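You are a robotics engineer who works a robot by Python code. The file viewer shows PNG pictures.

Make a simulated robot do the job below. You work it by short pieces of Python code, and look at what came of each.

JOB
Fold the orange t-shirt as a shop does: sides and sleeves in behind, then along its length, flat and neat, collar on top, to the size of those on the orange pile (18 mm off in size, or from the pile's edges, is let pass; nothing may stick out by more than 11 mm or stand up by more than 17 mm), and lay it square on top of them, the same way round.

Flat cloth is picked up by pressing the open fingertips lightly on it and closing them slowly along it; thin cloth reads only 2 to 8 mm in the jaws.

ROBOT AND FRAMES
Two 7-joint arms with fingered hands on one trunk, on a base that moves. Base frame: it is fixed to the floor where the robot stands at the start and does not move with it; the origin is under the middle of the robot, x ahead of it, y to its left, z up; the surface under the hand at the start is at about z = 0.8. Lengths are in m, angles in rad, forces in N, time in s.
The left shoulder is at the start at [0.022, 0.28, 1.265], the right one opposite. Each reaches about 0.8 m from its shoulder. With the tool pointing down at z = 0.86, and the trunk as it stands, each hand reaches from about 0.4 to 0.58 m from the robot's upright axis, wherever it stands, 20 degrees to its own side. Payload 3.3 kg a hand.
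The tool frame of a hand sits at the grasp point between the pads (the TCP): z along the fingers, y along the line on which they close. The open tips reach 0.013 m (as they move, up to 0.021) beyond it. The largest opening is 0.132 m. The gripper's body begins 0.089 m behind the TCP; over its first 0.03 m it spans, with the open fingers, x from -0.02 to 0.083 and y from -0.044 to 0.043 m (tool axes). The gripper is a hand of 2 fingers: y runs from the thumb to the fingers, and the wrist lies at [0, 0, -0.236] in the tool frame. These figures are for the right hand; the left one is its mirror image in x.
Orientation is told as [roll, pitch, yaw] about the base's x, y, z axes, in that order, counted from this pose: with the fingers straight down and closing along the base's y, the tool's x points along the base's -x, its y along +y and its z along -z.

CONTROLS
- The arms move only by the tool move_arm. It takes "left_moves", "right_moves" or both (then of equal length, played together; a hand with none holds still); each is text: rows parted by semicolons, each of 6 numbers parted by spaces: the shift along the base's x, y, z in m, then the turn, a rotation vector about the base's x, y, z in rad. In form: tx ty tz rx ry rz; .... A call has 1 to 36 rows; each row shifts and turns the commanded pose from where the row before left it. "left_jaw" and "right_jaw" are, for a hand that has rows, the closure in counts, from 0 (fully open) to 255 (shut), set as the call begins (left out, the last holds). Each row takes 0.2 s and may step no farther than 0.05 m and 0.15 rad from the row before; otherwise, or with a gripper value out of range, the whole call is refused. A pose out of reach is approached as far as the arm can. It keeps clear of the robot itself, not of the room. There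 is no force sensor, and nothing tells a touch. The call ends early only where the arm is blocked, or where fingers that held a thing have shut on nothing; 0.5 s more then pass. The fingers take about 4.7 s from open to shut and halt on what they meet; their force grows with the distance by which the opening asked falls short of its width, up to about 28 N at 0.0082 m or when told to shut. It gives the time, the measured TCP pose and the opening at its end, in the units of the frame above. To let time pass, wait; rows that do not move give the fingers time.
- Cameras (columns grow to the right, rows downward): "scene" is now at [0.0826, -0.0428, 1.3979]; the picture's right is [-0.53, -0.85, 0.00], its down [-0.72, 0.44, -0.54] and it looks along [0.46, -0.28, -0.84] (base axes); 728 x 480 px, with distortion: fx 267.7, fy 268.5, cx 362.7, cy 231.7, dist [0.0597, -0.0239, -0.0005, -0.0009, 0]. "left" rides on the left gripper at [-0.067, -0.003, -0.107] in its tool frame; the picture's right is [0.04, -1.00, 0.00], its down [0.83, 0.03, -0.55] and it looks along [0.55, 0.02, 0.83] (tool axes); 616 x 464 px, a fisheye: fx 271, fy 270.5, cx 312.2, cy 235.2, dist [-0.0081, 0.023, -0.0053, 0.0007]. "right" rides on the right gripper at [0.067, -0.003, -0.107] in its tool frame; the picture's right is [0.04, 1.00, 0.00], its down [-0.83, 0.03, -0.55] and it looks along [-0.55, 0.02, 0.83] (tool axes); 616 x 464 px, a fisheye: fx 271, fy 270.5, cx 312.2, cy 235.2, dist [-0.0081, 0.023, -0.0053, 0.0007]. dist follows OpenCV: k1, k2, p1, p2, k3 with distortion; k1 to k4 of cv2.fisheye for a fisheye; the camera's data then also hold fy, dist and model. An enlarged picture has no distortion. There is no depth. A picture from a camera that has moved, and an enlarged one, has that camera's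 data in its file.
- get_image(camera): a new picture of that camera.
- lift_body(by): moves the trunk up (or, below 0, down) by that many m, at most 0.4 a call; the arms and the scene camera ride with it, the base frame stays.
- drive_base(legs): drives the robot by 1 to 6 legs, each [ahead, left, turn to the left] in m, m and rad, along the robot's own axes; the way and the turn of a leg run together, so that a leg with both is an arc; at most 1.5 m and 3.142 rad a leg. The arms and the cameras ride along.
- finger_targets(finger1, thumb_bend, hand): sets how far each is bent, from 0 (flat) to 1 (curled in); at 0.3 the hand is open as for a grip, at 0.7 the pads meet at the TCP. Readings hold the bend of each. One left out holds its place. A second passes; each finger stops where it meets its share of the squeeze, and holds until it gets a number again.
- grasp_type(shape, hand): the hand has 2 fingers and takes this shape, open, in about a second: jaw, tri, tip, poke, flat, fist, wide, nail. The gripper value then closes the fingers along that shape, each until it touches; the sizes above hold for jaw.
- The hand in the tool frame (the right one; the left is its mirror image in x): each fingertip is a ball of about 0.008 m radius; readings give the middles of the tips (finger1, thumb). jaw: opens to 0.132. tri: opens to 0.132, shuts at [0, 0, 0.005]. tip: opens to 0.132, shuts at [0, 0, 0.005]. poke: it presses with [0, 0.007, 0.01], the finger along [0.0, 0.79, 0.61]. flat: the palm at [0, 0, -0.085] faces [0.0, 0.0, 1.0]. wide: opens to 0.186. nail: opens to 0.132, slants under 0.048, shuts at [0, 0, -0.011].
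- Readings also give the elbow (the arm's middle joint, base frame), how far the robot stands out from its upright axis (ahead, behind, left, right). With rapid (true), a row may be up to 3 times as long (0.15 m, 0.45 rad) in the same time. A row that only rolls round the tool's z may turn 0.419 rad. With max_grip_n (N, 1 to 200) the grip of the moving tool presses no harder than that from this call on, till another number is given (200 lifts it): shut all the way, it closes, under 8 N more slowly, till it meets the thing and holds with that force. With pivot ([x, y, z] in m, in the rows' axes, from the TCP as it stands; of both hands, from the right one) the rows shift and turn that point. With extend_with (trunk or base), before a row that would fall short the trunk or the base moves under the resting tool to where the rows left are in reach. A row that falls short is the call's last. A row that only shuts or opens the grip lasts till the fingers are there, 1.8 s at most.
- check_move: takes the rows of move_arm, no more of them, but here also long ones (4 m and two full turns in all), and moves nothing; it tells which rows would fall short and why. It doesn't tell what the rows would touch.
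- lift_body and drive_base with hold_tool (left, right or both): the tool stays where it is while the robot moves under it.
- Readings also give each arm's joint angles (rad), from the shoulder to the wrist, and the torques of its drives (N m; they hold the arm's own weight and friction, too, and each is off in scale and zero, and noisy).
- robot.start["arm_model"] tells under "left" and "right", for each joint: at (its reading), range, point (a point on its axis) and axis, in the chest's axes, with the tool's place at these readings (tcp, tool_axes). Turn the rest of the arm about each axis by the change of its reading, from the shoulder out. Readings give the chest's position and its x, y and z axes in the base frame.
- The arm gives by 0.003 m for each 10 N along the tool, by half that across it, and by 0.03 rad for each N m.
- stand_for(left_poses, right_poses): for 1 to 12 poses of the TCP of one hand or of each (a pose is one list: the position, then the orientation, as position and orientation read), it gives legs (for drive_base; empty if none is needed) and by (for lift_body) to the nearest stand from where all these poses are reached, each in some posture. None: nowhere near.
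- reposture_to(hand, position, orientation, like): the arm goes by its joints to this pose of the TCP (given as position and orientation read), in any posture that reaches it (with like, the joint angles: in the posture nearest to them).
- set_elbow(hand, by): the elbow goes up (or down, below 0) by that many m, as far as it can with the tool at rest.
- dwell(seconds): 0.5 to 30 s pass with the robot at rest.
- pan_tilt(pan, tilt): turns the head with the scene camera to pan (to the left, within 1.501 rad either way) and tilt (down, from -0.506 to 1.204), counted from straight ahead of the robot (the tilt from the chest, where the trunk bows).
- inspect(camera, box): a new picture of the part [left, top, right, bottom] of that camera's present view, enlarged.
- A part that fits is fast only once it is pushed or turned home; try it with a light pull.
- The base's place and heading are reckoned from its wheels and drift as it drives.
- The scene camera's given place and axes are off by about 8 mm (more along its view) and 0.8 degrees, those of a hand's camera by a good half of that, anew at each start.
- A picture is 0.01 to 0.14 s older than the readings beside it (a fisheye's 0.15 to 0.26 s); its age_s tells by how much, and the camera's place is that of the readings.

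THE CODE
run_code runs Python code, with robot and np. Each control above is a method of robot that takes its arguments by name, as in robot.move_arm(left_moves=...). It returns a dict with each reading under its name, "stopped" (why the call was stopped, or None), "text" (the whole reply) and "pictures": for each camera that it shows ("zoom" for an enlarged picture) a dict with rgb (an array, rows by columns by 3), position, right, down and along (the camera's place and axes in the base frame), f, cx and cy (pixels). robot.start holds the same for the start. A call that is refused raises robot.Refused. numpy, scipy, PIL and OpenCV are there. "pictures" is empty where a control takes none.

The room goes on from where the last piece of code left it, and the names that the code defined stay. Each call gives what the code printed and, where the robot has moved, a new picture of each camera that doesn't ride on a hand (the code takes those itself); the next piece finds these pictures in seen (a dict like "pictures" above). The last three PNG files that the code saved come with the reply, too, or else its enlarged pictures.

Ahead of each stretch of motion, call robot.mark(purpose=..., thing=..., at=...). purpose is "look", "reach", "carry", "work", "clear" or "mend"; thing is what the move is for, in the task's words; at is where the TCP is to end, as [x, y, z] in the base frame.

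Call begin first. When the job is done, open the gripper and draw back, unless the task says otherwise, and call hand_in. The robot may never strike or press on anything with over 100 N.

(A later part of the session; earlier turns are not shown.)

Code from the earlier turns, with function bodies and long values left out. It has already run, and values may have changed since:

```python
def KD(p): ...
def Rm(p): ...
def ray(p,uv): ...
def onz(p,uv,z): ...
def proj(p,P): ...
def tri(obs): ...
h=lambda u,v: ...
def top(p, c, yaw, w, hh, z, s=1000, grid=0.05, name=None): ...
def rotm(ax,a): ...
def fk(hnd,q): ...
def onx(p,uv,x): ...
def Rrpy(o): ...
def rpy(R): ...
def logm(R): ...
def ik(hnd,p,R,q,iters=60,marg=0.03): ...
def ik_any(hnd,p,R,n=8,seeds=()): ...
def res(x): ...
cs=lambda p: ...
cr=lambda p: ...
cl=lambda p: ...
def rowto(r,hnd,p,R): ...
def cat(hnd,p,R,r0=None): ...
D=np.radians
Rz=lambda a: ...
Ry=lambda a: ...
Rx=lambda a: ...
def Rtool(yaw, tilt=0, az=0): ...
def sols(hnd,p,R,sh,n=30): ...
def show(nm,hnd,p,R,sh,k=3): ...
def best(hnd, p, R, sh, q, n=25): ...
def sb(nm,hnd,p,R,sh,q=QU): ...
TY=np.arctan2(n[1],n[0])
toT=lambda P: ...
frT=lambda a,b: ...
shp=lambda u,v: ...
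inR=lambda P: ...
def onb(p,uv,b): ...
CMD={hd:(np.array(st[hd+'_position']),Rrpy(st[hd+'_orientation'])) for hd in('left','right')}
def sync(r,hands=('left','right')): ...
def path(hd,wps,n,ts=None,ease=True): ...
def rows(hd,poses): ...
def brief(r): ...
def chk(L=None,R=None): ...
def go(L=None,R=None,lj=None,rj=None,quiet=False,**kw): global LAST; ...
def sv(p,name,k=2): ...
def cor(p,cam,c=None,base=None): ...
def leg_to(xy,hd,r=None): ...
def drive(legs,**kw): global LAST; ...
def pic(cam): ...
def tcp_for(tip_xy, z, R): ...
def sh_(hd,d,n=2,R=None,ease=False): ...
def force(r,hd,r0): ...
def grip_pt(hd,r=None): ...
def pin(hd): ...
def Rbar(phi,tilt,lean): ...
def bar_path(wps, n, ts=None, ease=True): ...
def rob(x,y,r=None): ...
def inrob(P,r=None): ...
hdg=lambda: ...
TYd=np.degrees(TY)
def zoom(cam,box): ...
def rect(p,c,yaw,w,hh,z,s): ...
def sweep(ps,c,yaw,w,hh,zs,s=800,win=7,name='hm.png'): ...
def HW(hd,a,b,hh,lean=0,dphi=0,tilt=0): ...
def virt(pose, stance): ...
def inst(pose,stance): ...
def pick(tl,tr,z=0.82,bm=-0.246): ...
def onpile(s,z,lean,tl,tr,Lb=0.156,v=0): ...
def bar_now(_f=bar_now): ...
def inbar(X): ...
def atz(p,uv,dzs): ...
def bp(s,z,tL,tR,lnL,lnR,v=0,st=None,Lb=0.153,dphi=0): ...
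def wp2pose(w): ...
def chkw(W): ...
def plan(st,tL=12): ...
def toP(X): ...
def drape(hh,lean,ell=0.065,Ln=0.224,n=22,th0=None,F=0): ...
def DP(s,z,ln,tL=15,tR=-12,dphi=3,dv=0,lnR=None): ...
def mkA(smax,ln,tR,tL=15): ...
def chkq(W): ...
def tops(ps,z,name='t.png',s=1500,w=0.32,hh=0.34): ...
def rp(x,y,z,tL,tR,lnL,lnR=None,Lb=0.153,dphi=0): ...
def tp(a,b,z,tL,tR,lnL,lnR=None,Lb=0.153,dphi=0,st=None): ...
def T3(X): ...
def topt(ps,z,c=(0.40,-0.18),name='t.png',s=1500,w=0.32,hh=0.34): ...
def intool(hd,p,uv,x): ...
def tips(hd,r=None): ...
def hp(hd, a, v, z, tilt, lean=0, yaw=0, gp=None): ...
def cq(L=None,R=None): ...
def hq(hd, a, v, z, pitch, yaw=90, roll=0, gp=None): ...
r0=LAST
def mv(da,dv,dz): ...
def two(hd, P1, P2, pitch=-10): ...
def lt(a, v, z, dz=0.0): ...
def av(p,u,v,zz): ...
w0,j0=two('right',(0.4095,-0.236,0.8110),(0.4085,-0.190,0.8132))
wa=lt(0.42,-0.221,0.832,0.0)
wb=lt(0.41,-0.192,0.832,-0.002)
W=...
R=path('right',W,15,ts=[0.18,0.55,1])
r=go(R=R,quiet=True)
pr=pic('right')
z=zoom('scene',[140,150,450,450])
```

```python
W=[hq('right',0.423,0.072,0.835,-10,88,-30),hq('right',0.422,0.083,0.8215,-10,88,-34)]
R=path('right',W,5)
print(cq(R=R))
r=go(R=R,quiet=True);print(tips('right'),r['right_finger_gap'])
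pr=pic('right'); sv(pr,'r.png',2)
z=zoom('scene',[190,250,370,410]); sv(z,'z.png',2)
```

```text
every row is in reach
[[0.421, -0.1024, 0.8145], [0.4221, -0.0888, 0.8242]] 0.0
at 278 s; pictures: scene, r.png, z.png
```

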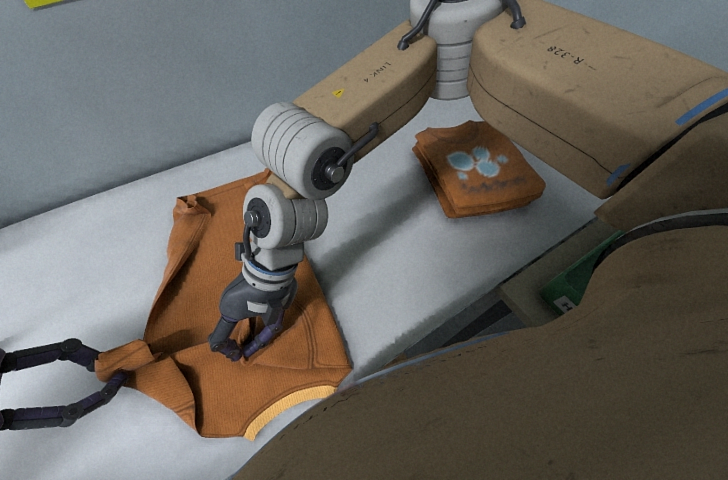

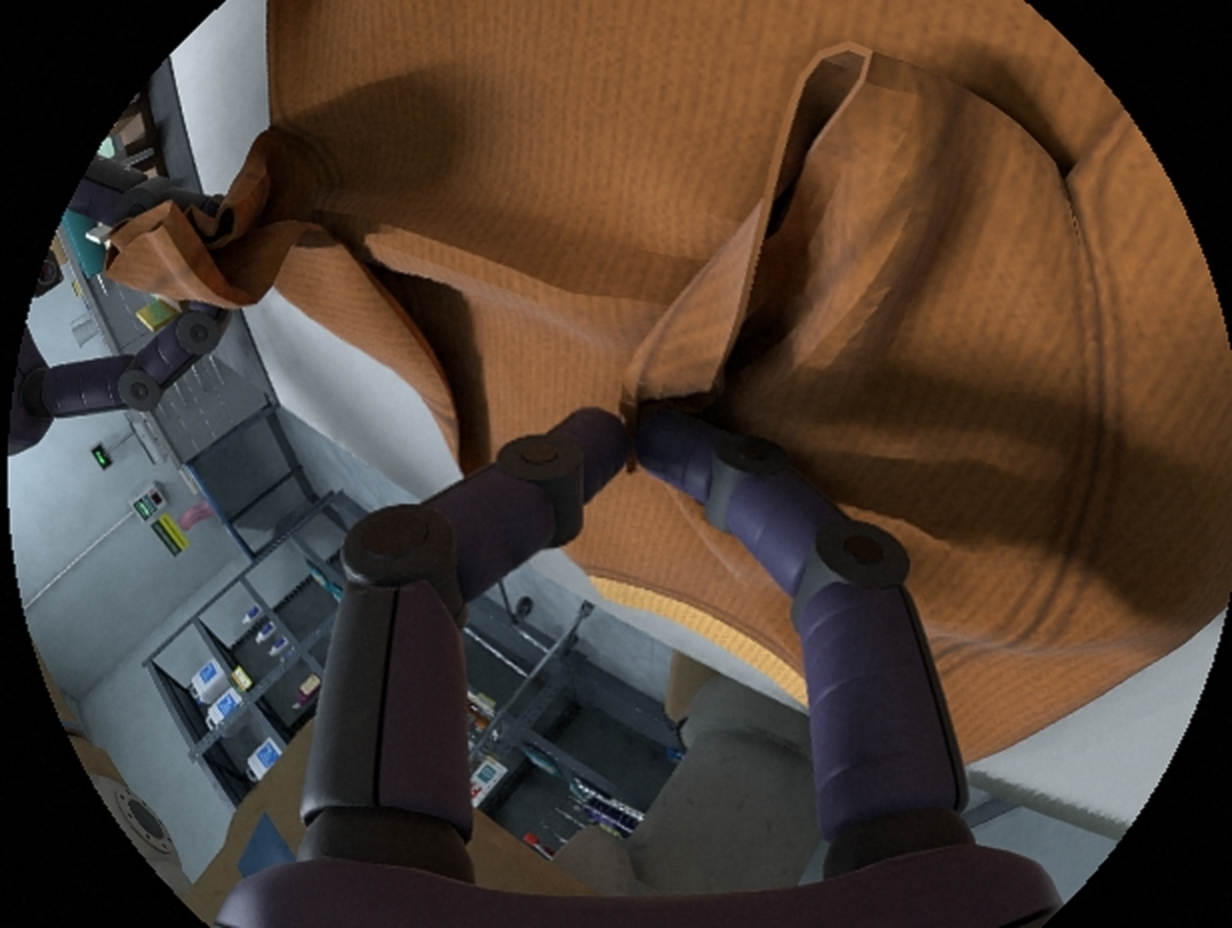

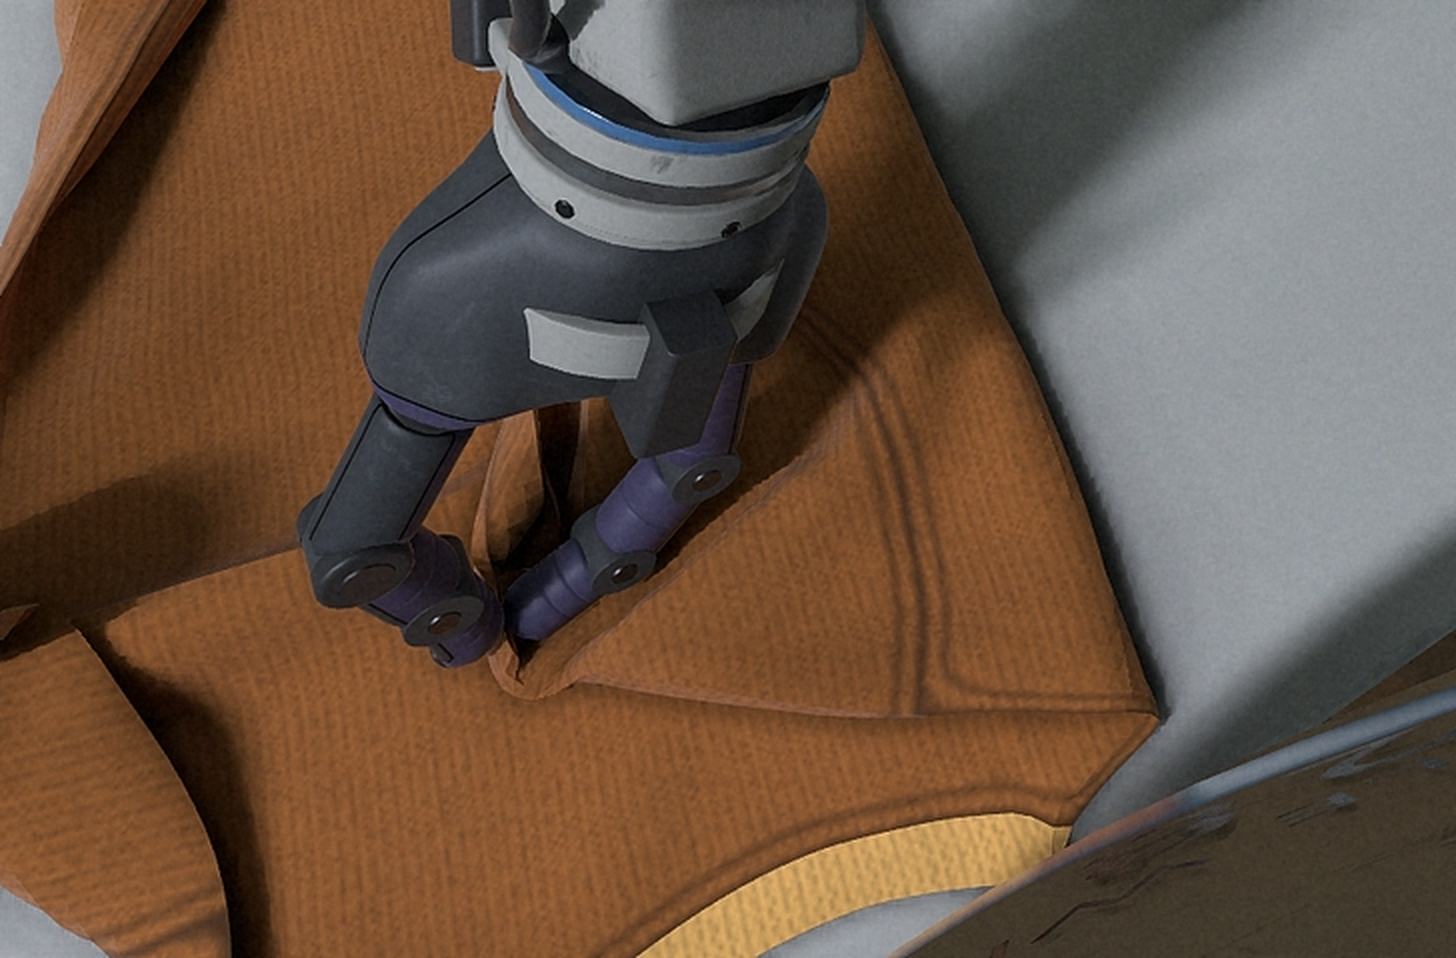

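```python
def rt(a,v,z,roll,S,pitch=-10,yaw=88):  # right hand with its robot-right tip at (a,v,z)
    p,Rr=hq('right',a,v,z,pitch,yaw,roll)
    return (p-Rr@np.array([0,S/2,0]),Rr)
w=rt(0.421,0.0776,0.8145,-34,0.017);print(T3(w[0]),T3(CMD['right'][0]))
Ra=path('right',[rt(0.421,0.077,0.820,-34,0.03),rt(0.421,0.073,0.826,-34,0.04)],3,ease=False)
old=CMD['right'];CMD['right']=Ra[-1]
Rb=path('right',[rt(0.425,0.045,0.838,-34,0.04),rt(0.448,0.03,0.829,-34,0.04),rt(0.458,0.05,0.8205,-34,0.04),rt(0.47,0.085,0.819,-36,0.04),rt(0.475,0.105,0.821,-38,0.04),rt(0.475,0.11,0.85,-38,0.04)],13)
CMD['right']=old
print(cq(R=Ra+Rb))
```

```text
[ 0.4222 -0.0981  0.8233] [ 0.4229 -0.0998  0.8256]
every row is in reach
at 281 s; pictures: scene
```

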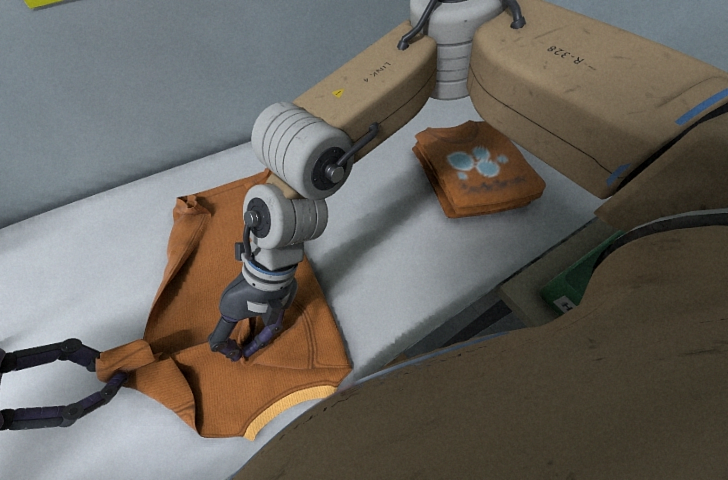

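```python
CMD['right']=Ra[-1]
Rb=path('right',[rt(0.425,0.045,0.838,-31,0.04),rt(0.448,0.03,0.829,-28,0.04),rt(0.458,0.05,0.8205,-28,0.04),rt(0.47,0.083,0.8195,-29,0.04),rt(0.475,0.10,0.822,-32,0.04),rt(0.472,0.10,0.855,-32,0.04)],13)
CMD['right']=old
t_=cq(R=Ra+Rb);print(t_);assert 'short' not in t_
r=go(R=Ra,rj=210,quiet=True);print(tips('right'),r['right_finger_gap'])
assert r['right_finger_gap']>0.015
r=go(R=Rb,quiet=True);print(tips('right'),r['right_finger_gap'])
pr=pic('right'); sv(pr,'r.png',2)
z=zoom('scene',[140,150,450,450]); sv(z,'z.png',2)
```

```text
every row is in reach
[[0.4203, -0.1067, 0.8257], [0.4221, -0.0733, 0.8483]] 0.024
[[0.4713, -0.0801, 0.8545], [0.4732, -0.0452, 0.8759]] 0.0244
at 285 s; pictures: scene, r.png, z.png
```

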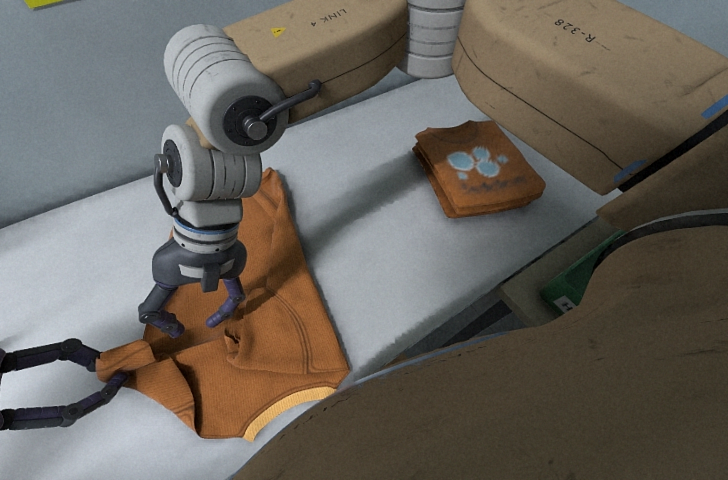

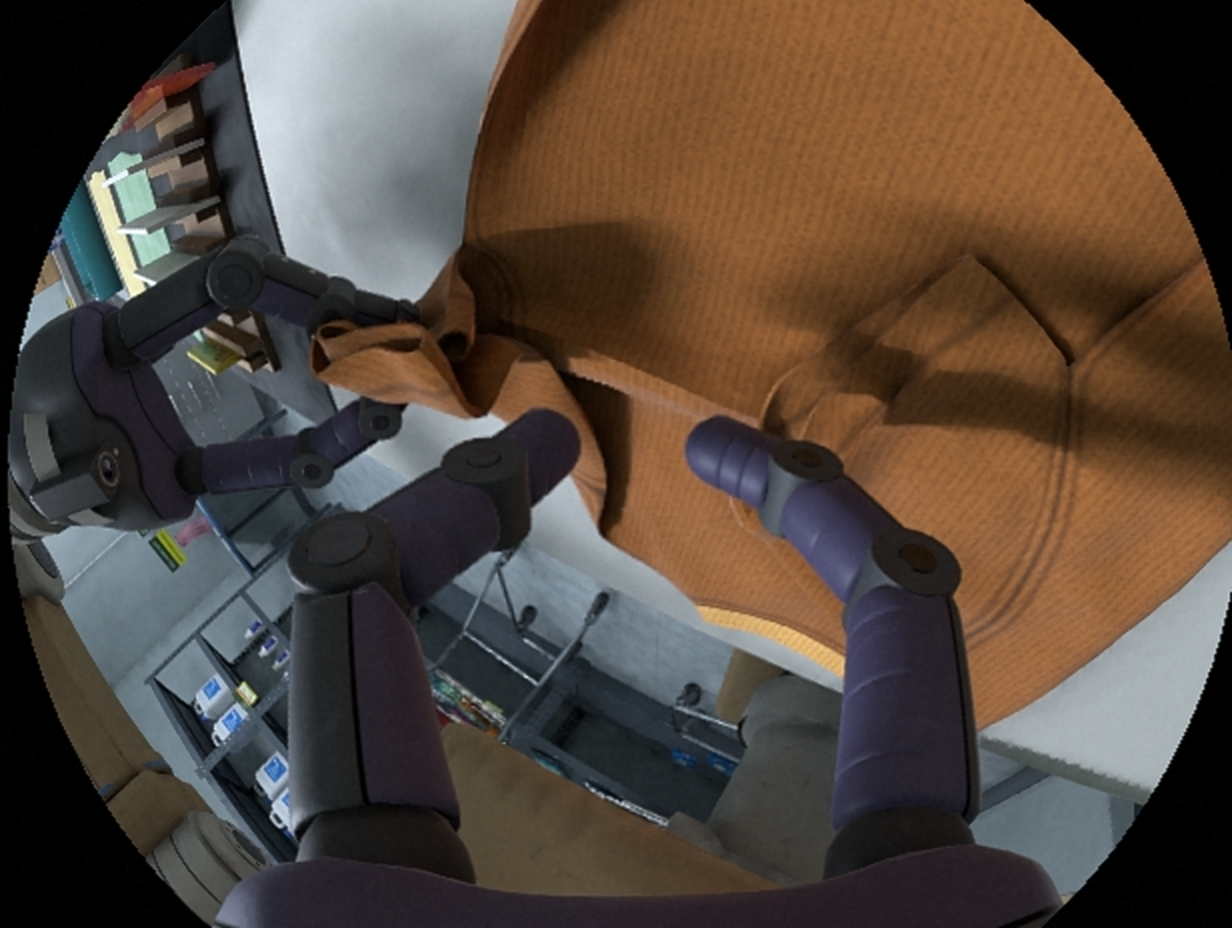

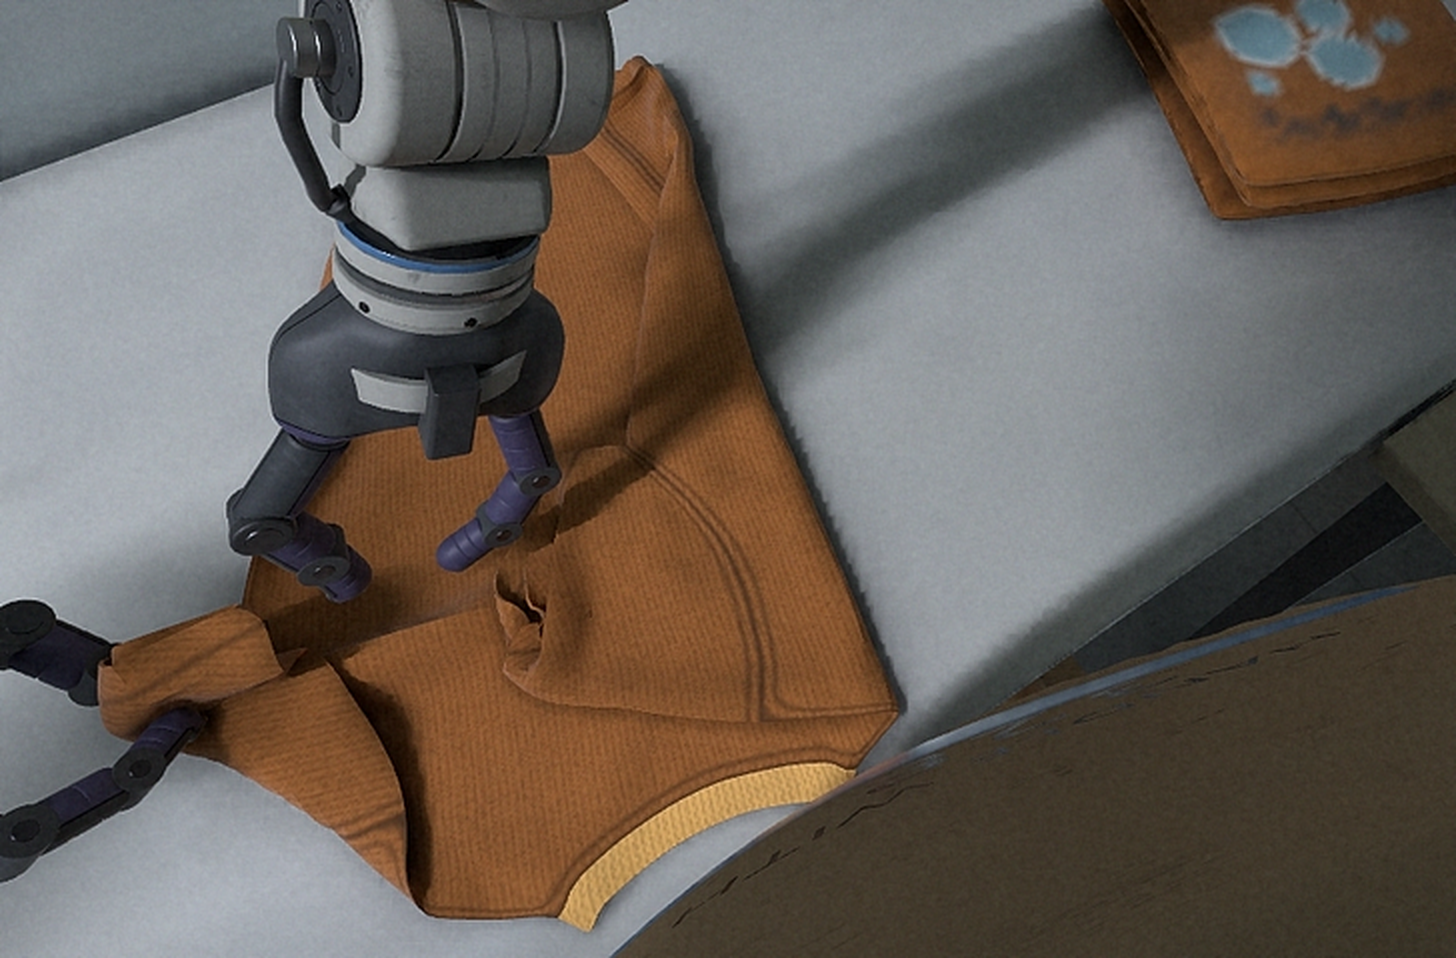

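```python
top(z,frT(0.55,-0.18),TY,0.6,0.54,0.808,s=2000,grid=0.05,name='t.png')
Rp=path('right',[hq('right',0.47,0.04,0.855,-10,88,-14),hq('right',0.462,0.0,0.832,-10,88,-3),hq('right',0.462,-0.002,0.8122,-10,88,0)],8)
Lw=[hp('left',0.468,0.235,0.845,30),hp('left',0.468,0.252,0.822,24)]
Lp=[CMD['left']]*8+path('left',Lw,4)
Rp=Rp+[Rp[-1]]*4
print(cq(L=Lp,R=Rp))
def ll(a,v,z,dz=0.0,S=0.08,pitch=-10):  # left hand, its robot-right tip at (a,v,z), other tip dz higher
    return two('left',(a,v,z),(a,v+np.sqrt(S*S-dz*dz),z+dz),pitch)[0]
for w in [ll(0.44,0.13,0.813,0.004),ll(0.46,0.30,0.813,0.004),ll(0.46,0.30,0.813,0.004,pitch=0)]:
    print(cq(L=Lp+[hp('left',0.468,0.25,0.87,20),w],R=Rp+[Rp[-1]]*2))
print(np.round(ll(0.44,0.13,0.813)[1],2),np.round(CMD['left'][1],2))
```

```text
every row is in reach
every row is in reach
every row is in reach
every row is in reach
[[-0.91  0.39 -0.16]
 [ 0.39  0.92  0.07]
 [ 0.17 -0.   -0.98]] [[-0.32 -0.92 -0.23]
 [-0.74  0.39 -0.54]
 [ 0.59 -0.   -0.81]]
at 285 s; pictures: scene, t.png
```

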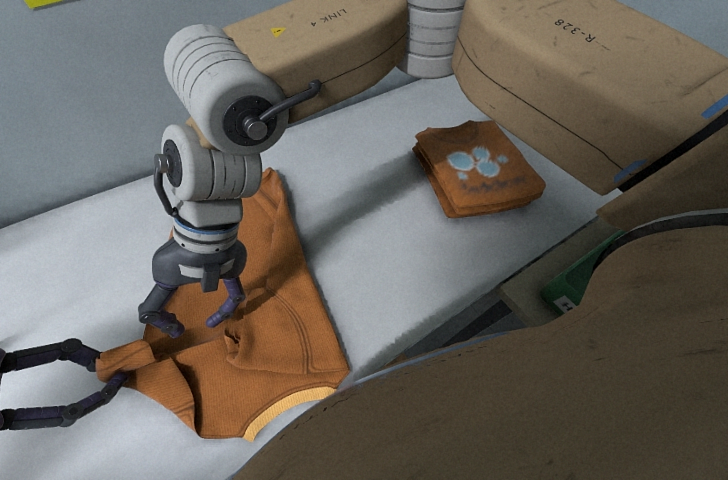

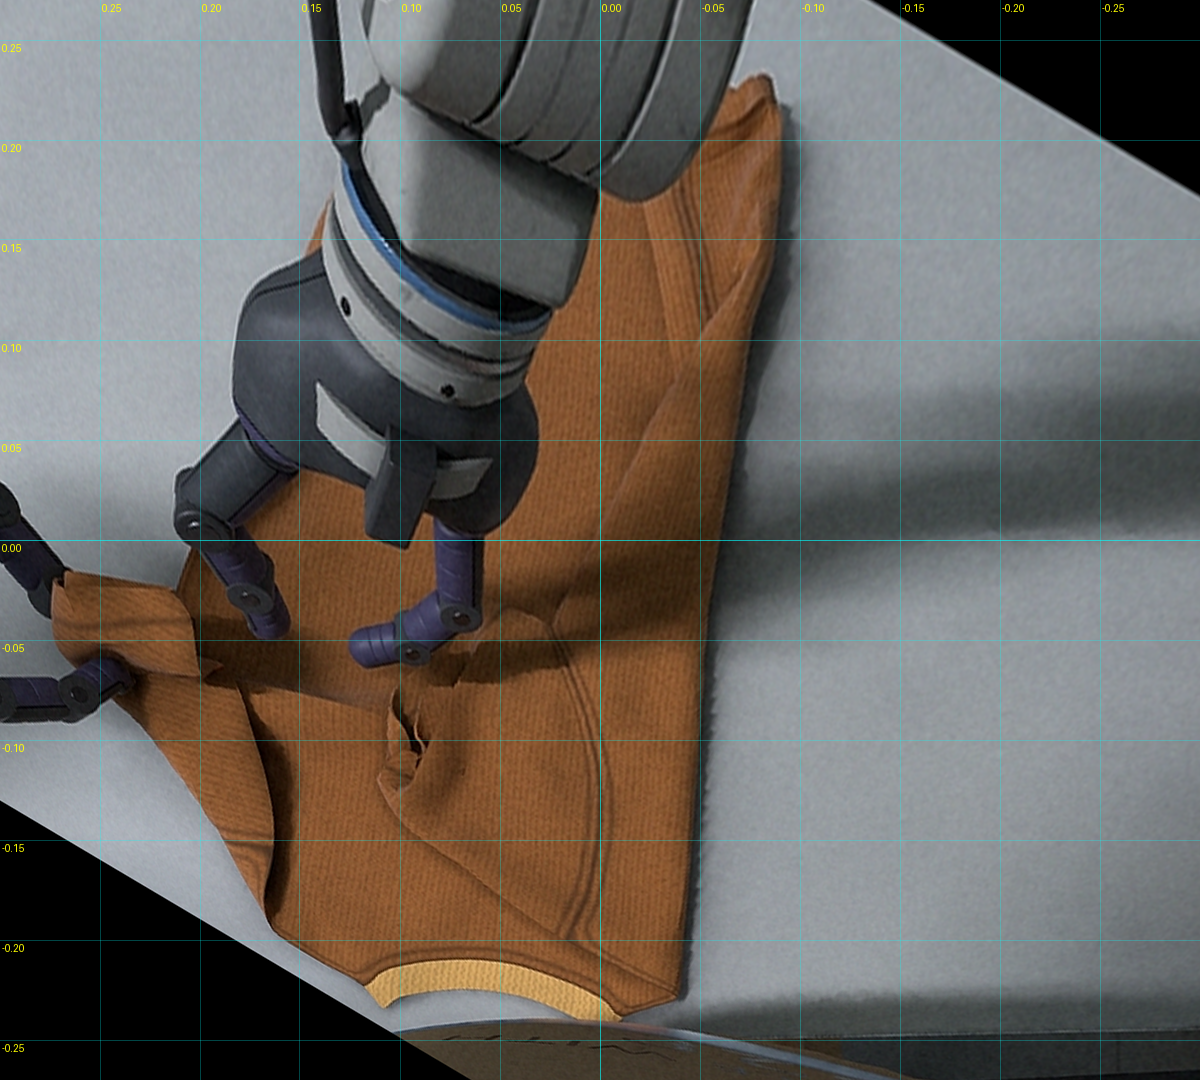

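```python
Lw=[hp('left',0.468,0.232,0.842,31),hp('left',0.468,0.243,0.823,26)]
Lp=[CMD['left']]*6+path('left',Lw,5)
Rp=Rp[:8]+[Rp[-1]]*3
robot.mark(purpose='mend',thing='left sleeve of the orange t-shirt',at=[float(x) for x in Lw[-1][0]])
r=go(L=Lp,R=Rp,quiet=True);print(tips('right'),tips('left'),force(r,'right',r0))
r=go(L=path('left',[hp('left',0.468,0.245,0.826,24),hp('left',0.466,0.25,0.835,20)],4),lj=130,quiet=True);print(tips('left'),r['left_finger_gap'])
pl=pic('left'); sv(pl,'l.png',2)
z=zoom('scene',[50,290,270,460]); sv(z,'z.png',2)
```

```text
[[0.4609, -0.2017, 0.8133], [0.4629, -0.1614, 0.8127]] [[0.4609, 0.0638, 0.823], [0.4769, 0.0642, 0.8256]] [-0.8465  2.5335  3.6317]
[[0.429, 0.0712, 0.8362], [0.5106, 0.0713, 0.8371]] 0.0652
at 289 s; pictures: scene, l.png, z.png
```

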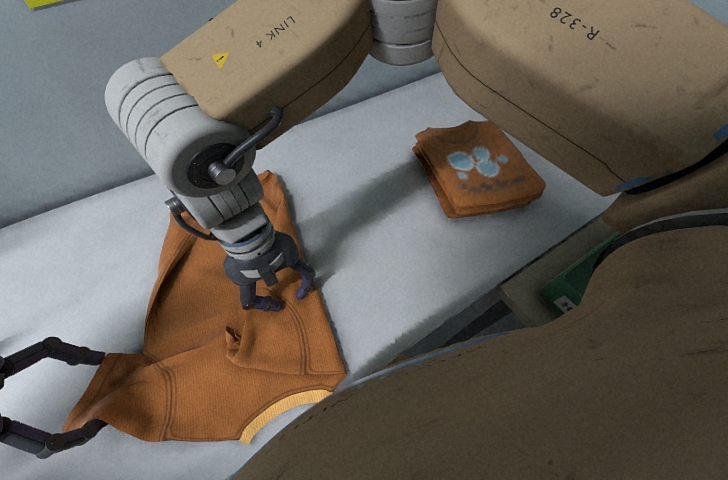

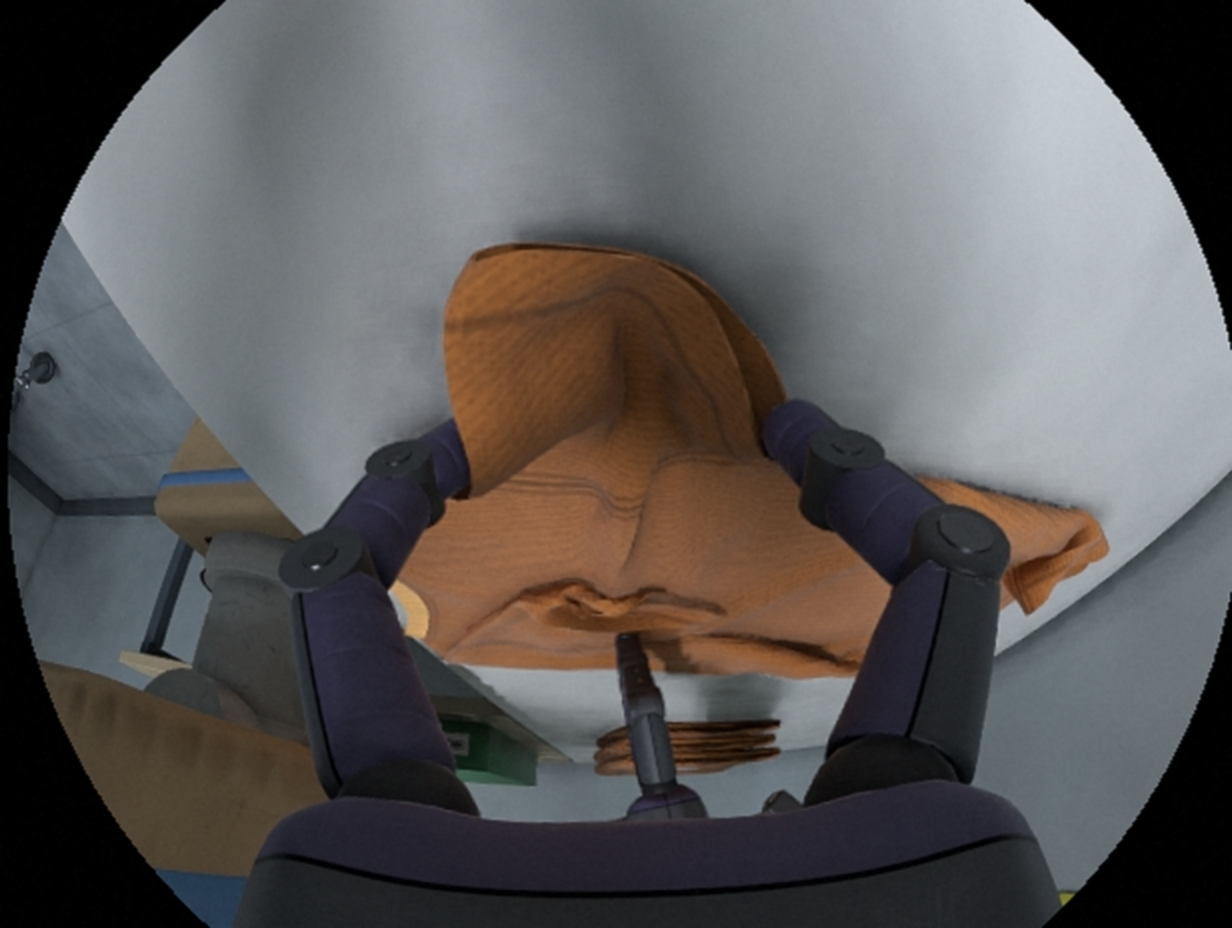

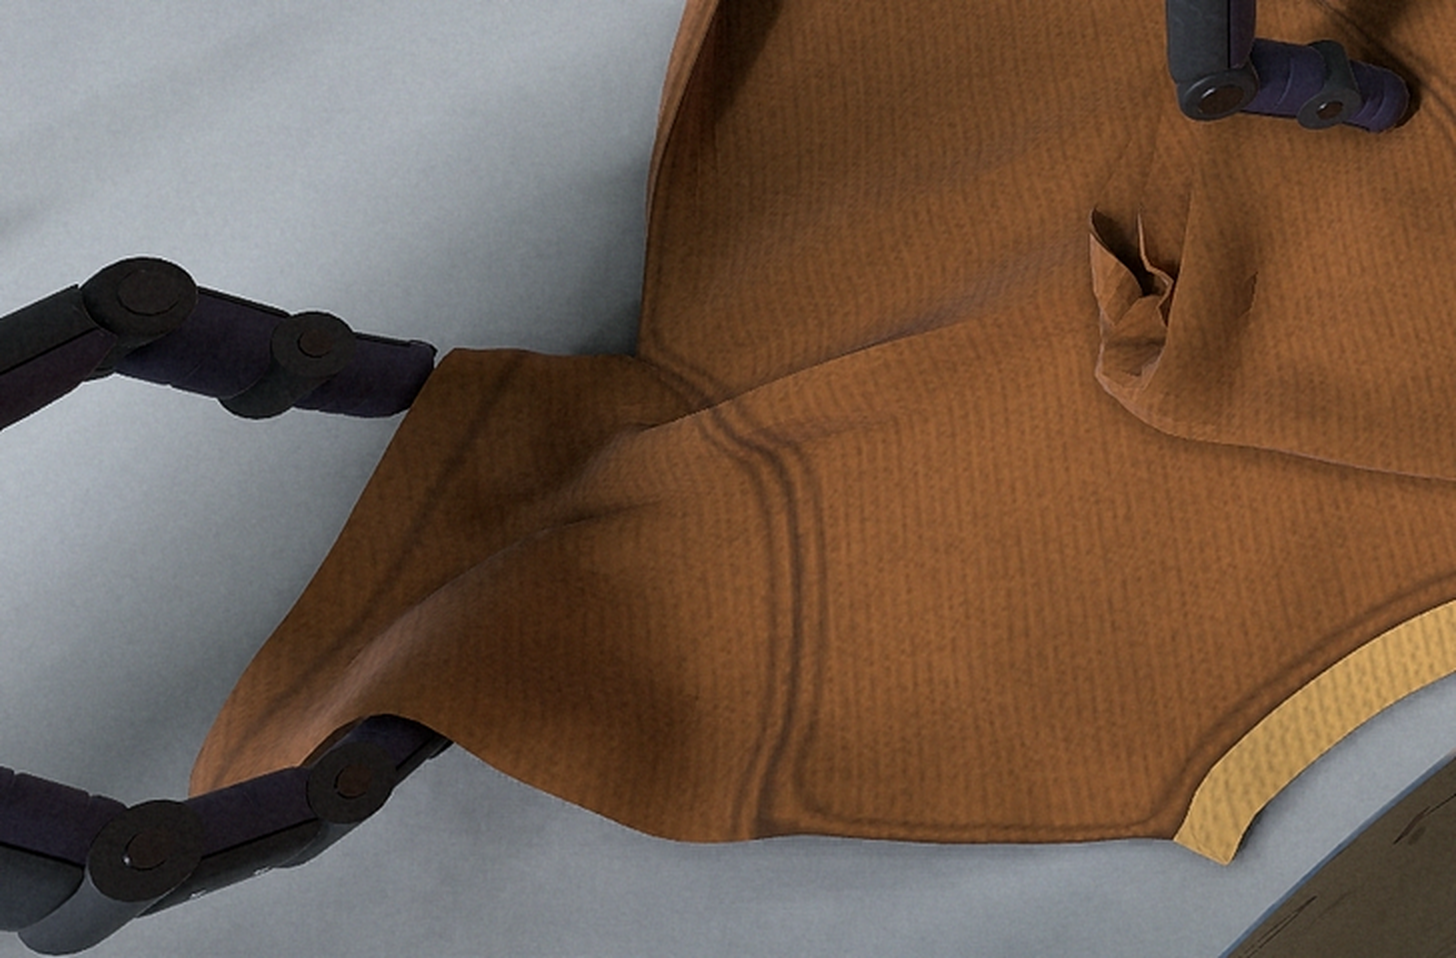

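```python
def lf(a,v,z,tilt,phi,S,lean=0):
    R_=Rbar(TYd-90,tilt,lean)@Rz(D(phi))
    return (np.r_[frT(a,v-0.18),z]-R_@np.array([0,S/2,0.005]),R_)
for ph in (90,-90): print(ph,np.round(Rz(-TY)@lf(0,0,0,20,ph,0.08)[1],2))
print(T3(lf(0.429,0.251,0.836,20,0,0.082)[0]),T3(CMD['left'][0]))
top(z,frT(0.45,0.02),TY,0.3,0.26,0.815,s=4000,grid=0.025,name='t.png')
```

```text
90 [[-1.   -0.    0.  ]
 [ 0.    0.94 -0.34]
 [-0.   -0.34 -0.94]]
-90 [[ 1.   -0.    0.  ]
 [-0.   -0.94 -0.34]
 [ 0.    0.34 -0.94]]
[0.47   0.0727 0.8407] [0.4694 0.0721 0.8406]
at 289 s; pictures: t.png
```

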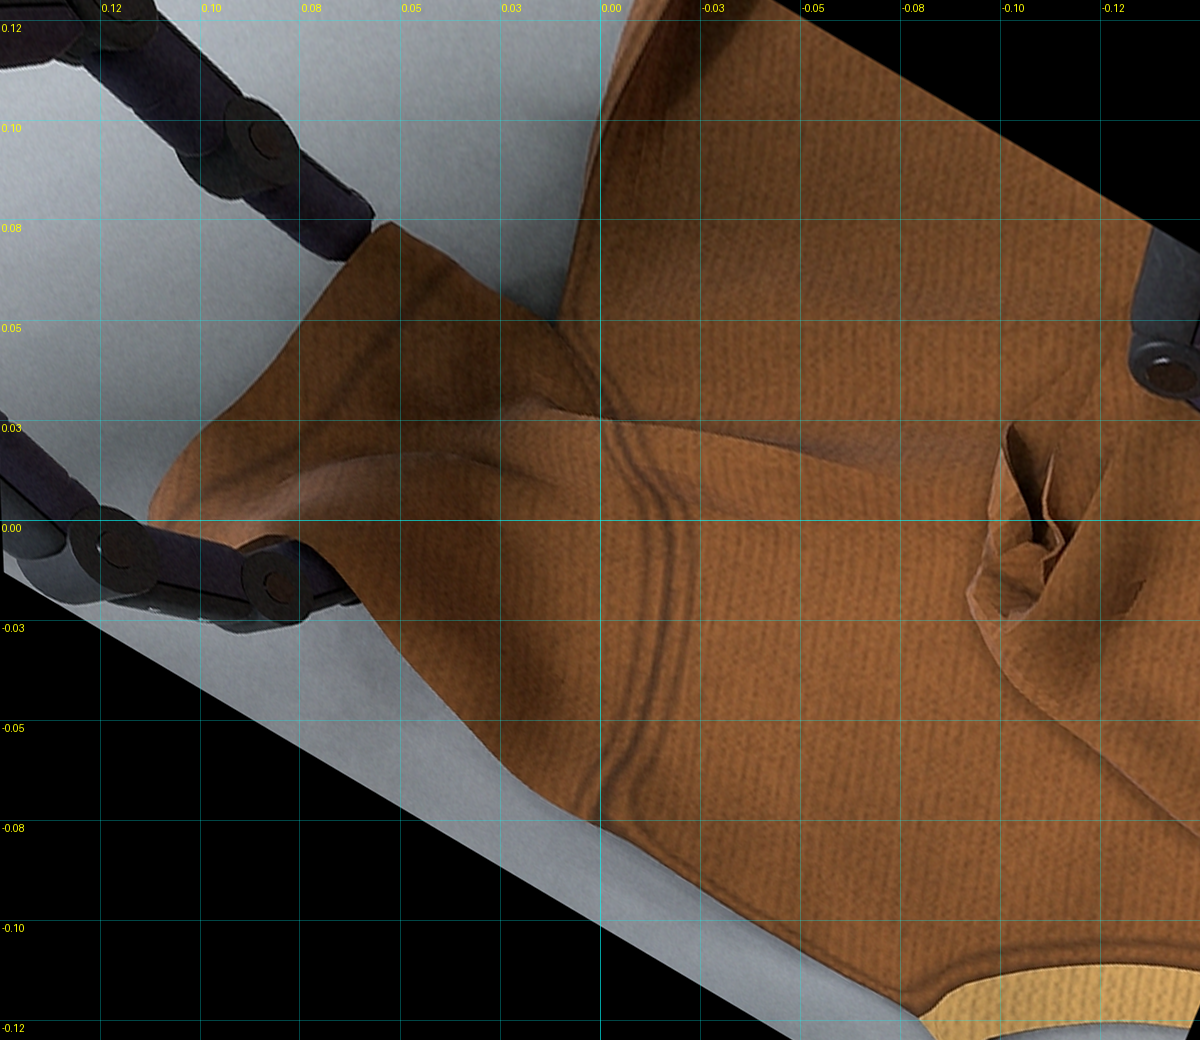

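```python
S=0.082
W=[lf(0.447,0.272,0.834,20,22,S),lf(0.461,0.286,0.829,21,56,S),lf(0.466,0.289,0.825,22,90,S)]
L=path('left',W,13)
t_=cq(L=L);print(t_);assert 'short' not in t_
robot.mark(purpose='reach',thing='left sleeve of the orange t-shirt',at=[float(x) for x in W[-1][0]])
r=go(L=L,quiet=True);print(tips('left'))
pl=pic('left'); sv(pl,'l.png',2)
z=zoom('scene',[20,300,240,470]); sv(z,'z.png',2)
```

```text
every row is in reach
[[0.4675, 0.1096, 0.8253], [0.4673, 0.0343, 0.8567]]
at 293 s; pictures: scene, l.png, z.png
```

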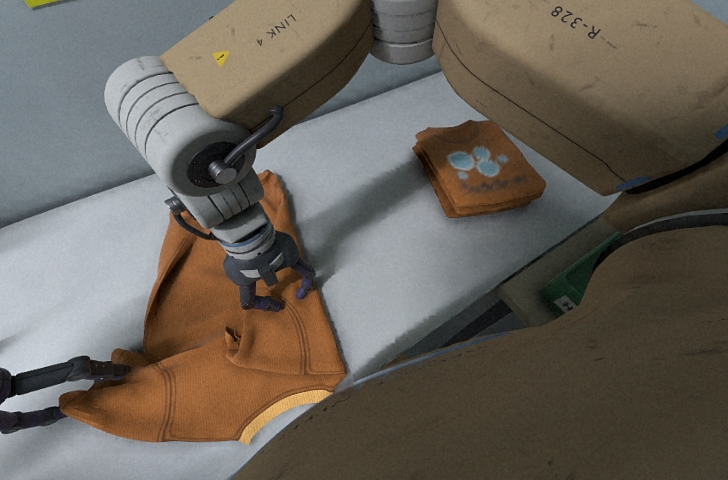

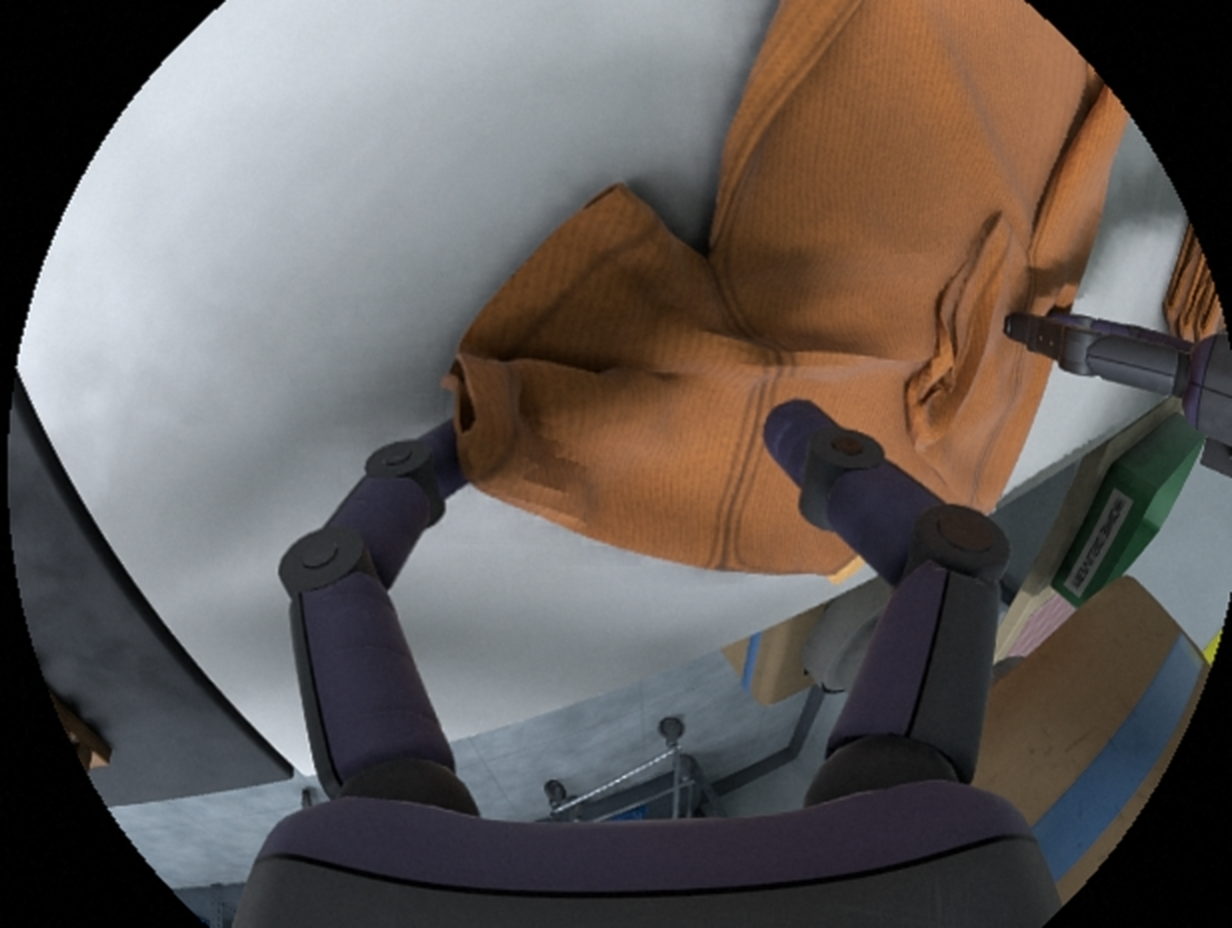

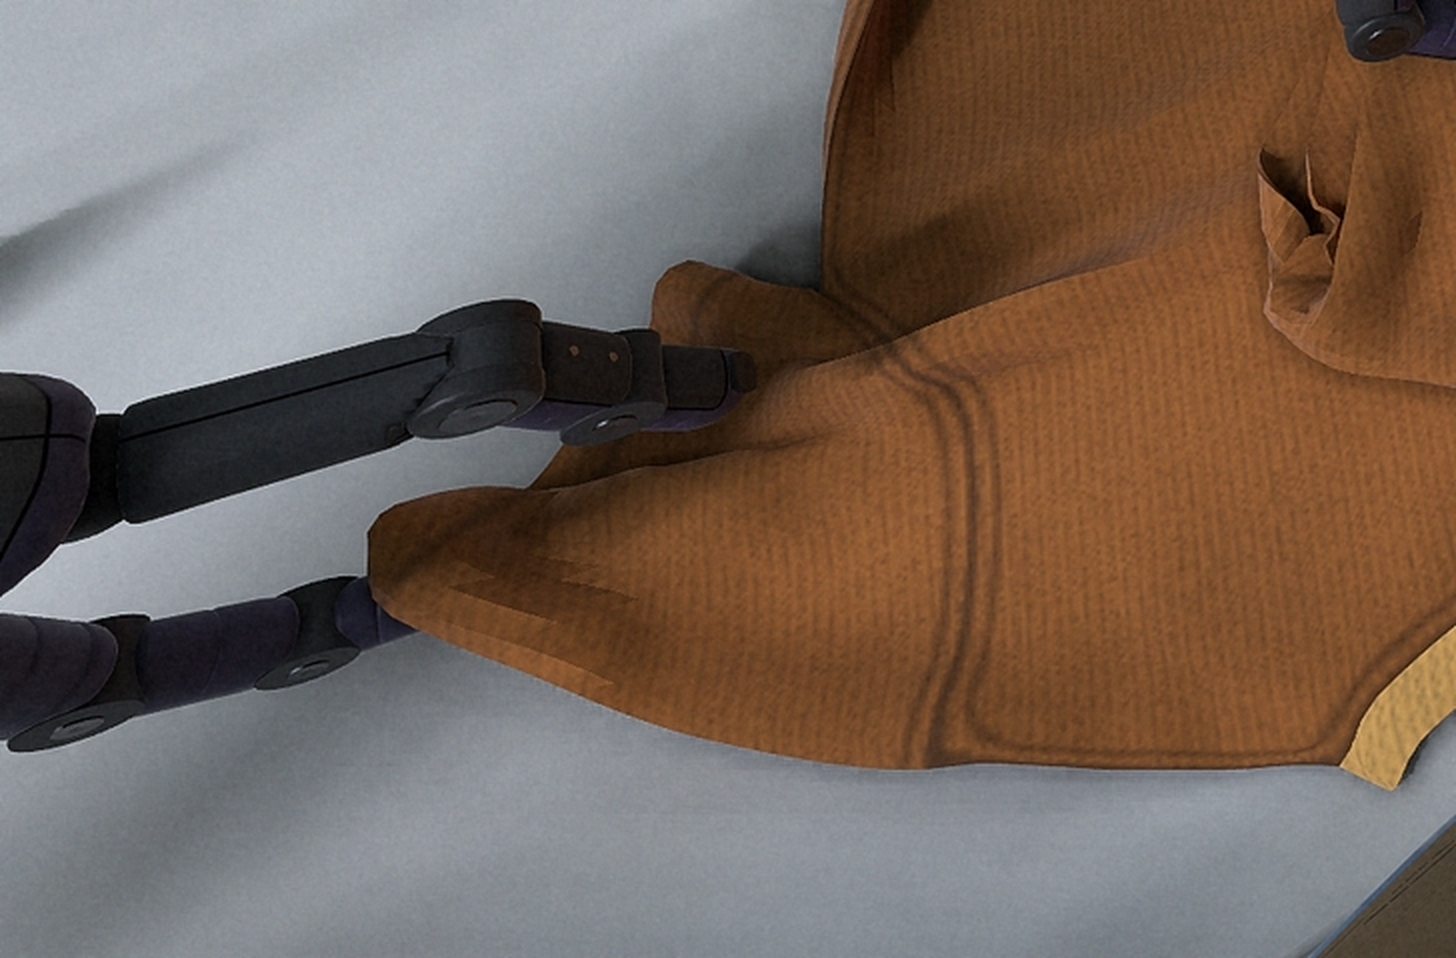

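```python
zl=zoom('left',[180,130,340,290]); sv(zl,'zl.png',2)
zs=zoom('scene',[40,375,110,435]); sv(zs,'zs.png',2)
```

```text
at 293 s; pictures: zl.png, zs.png
```

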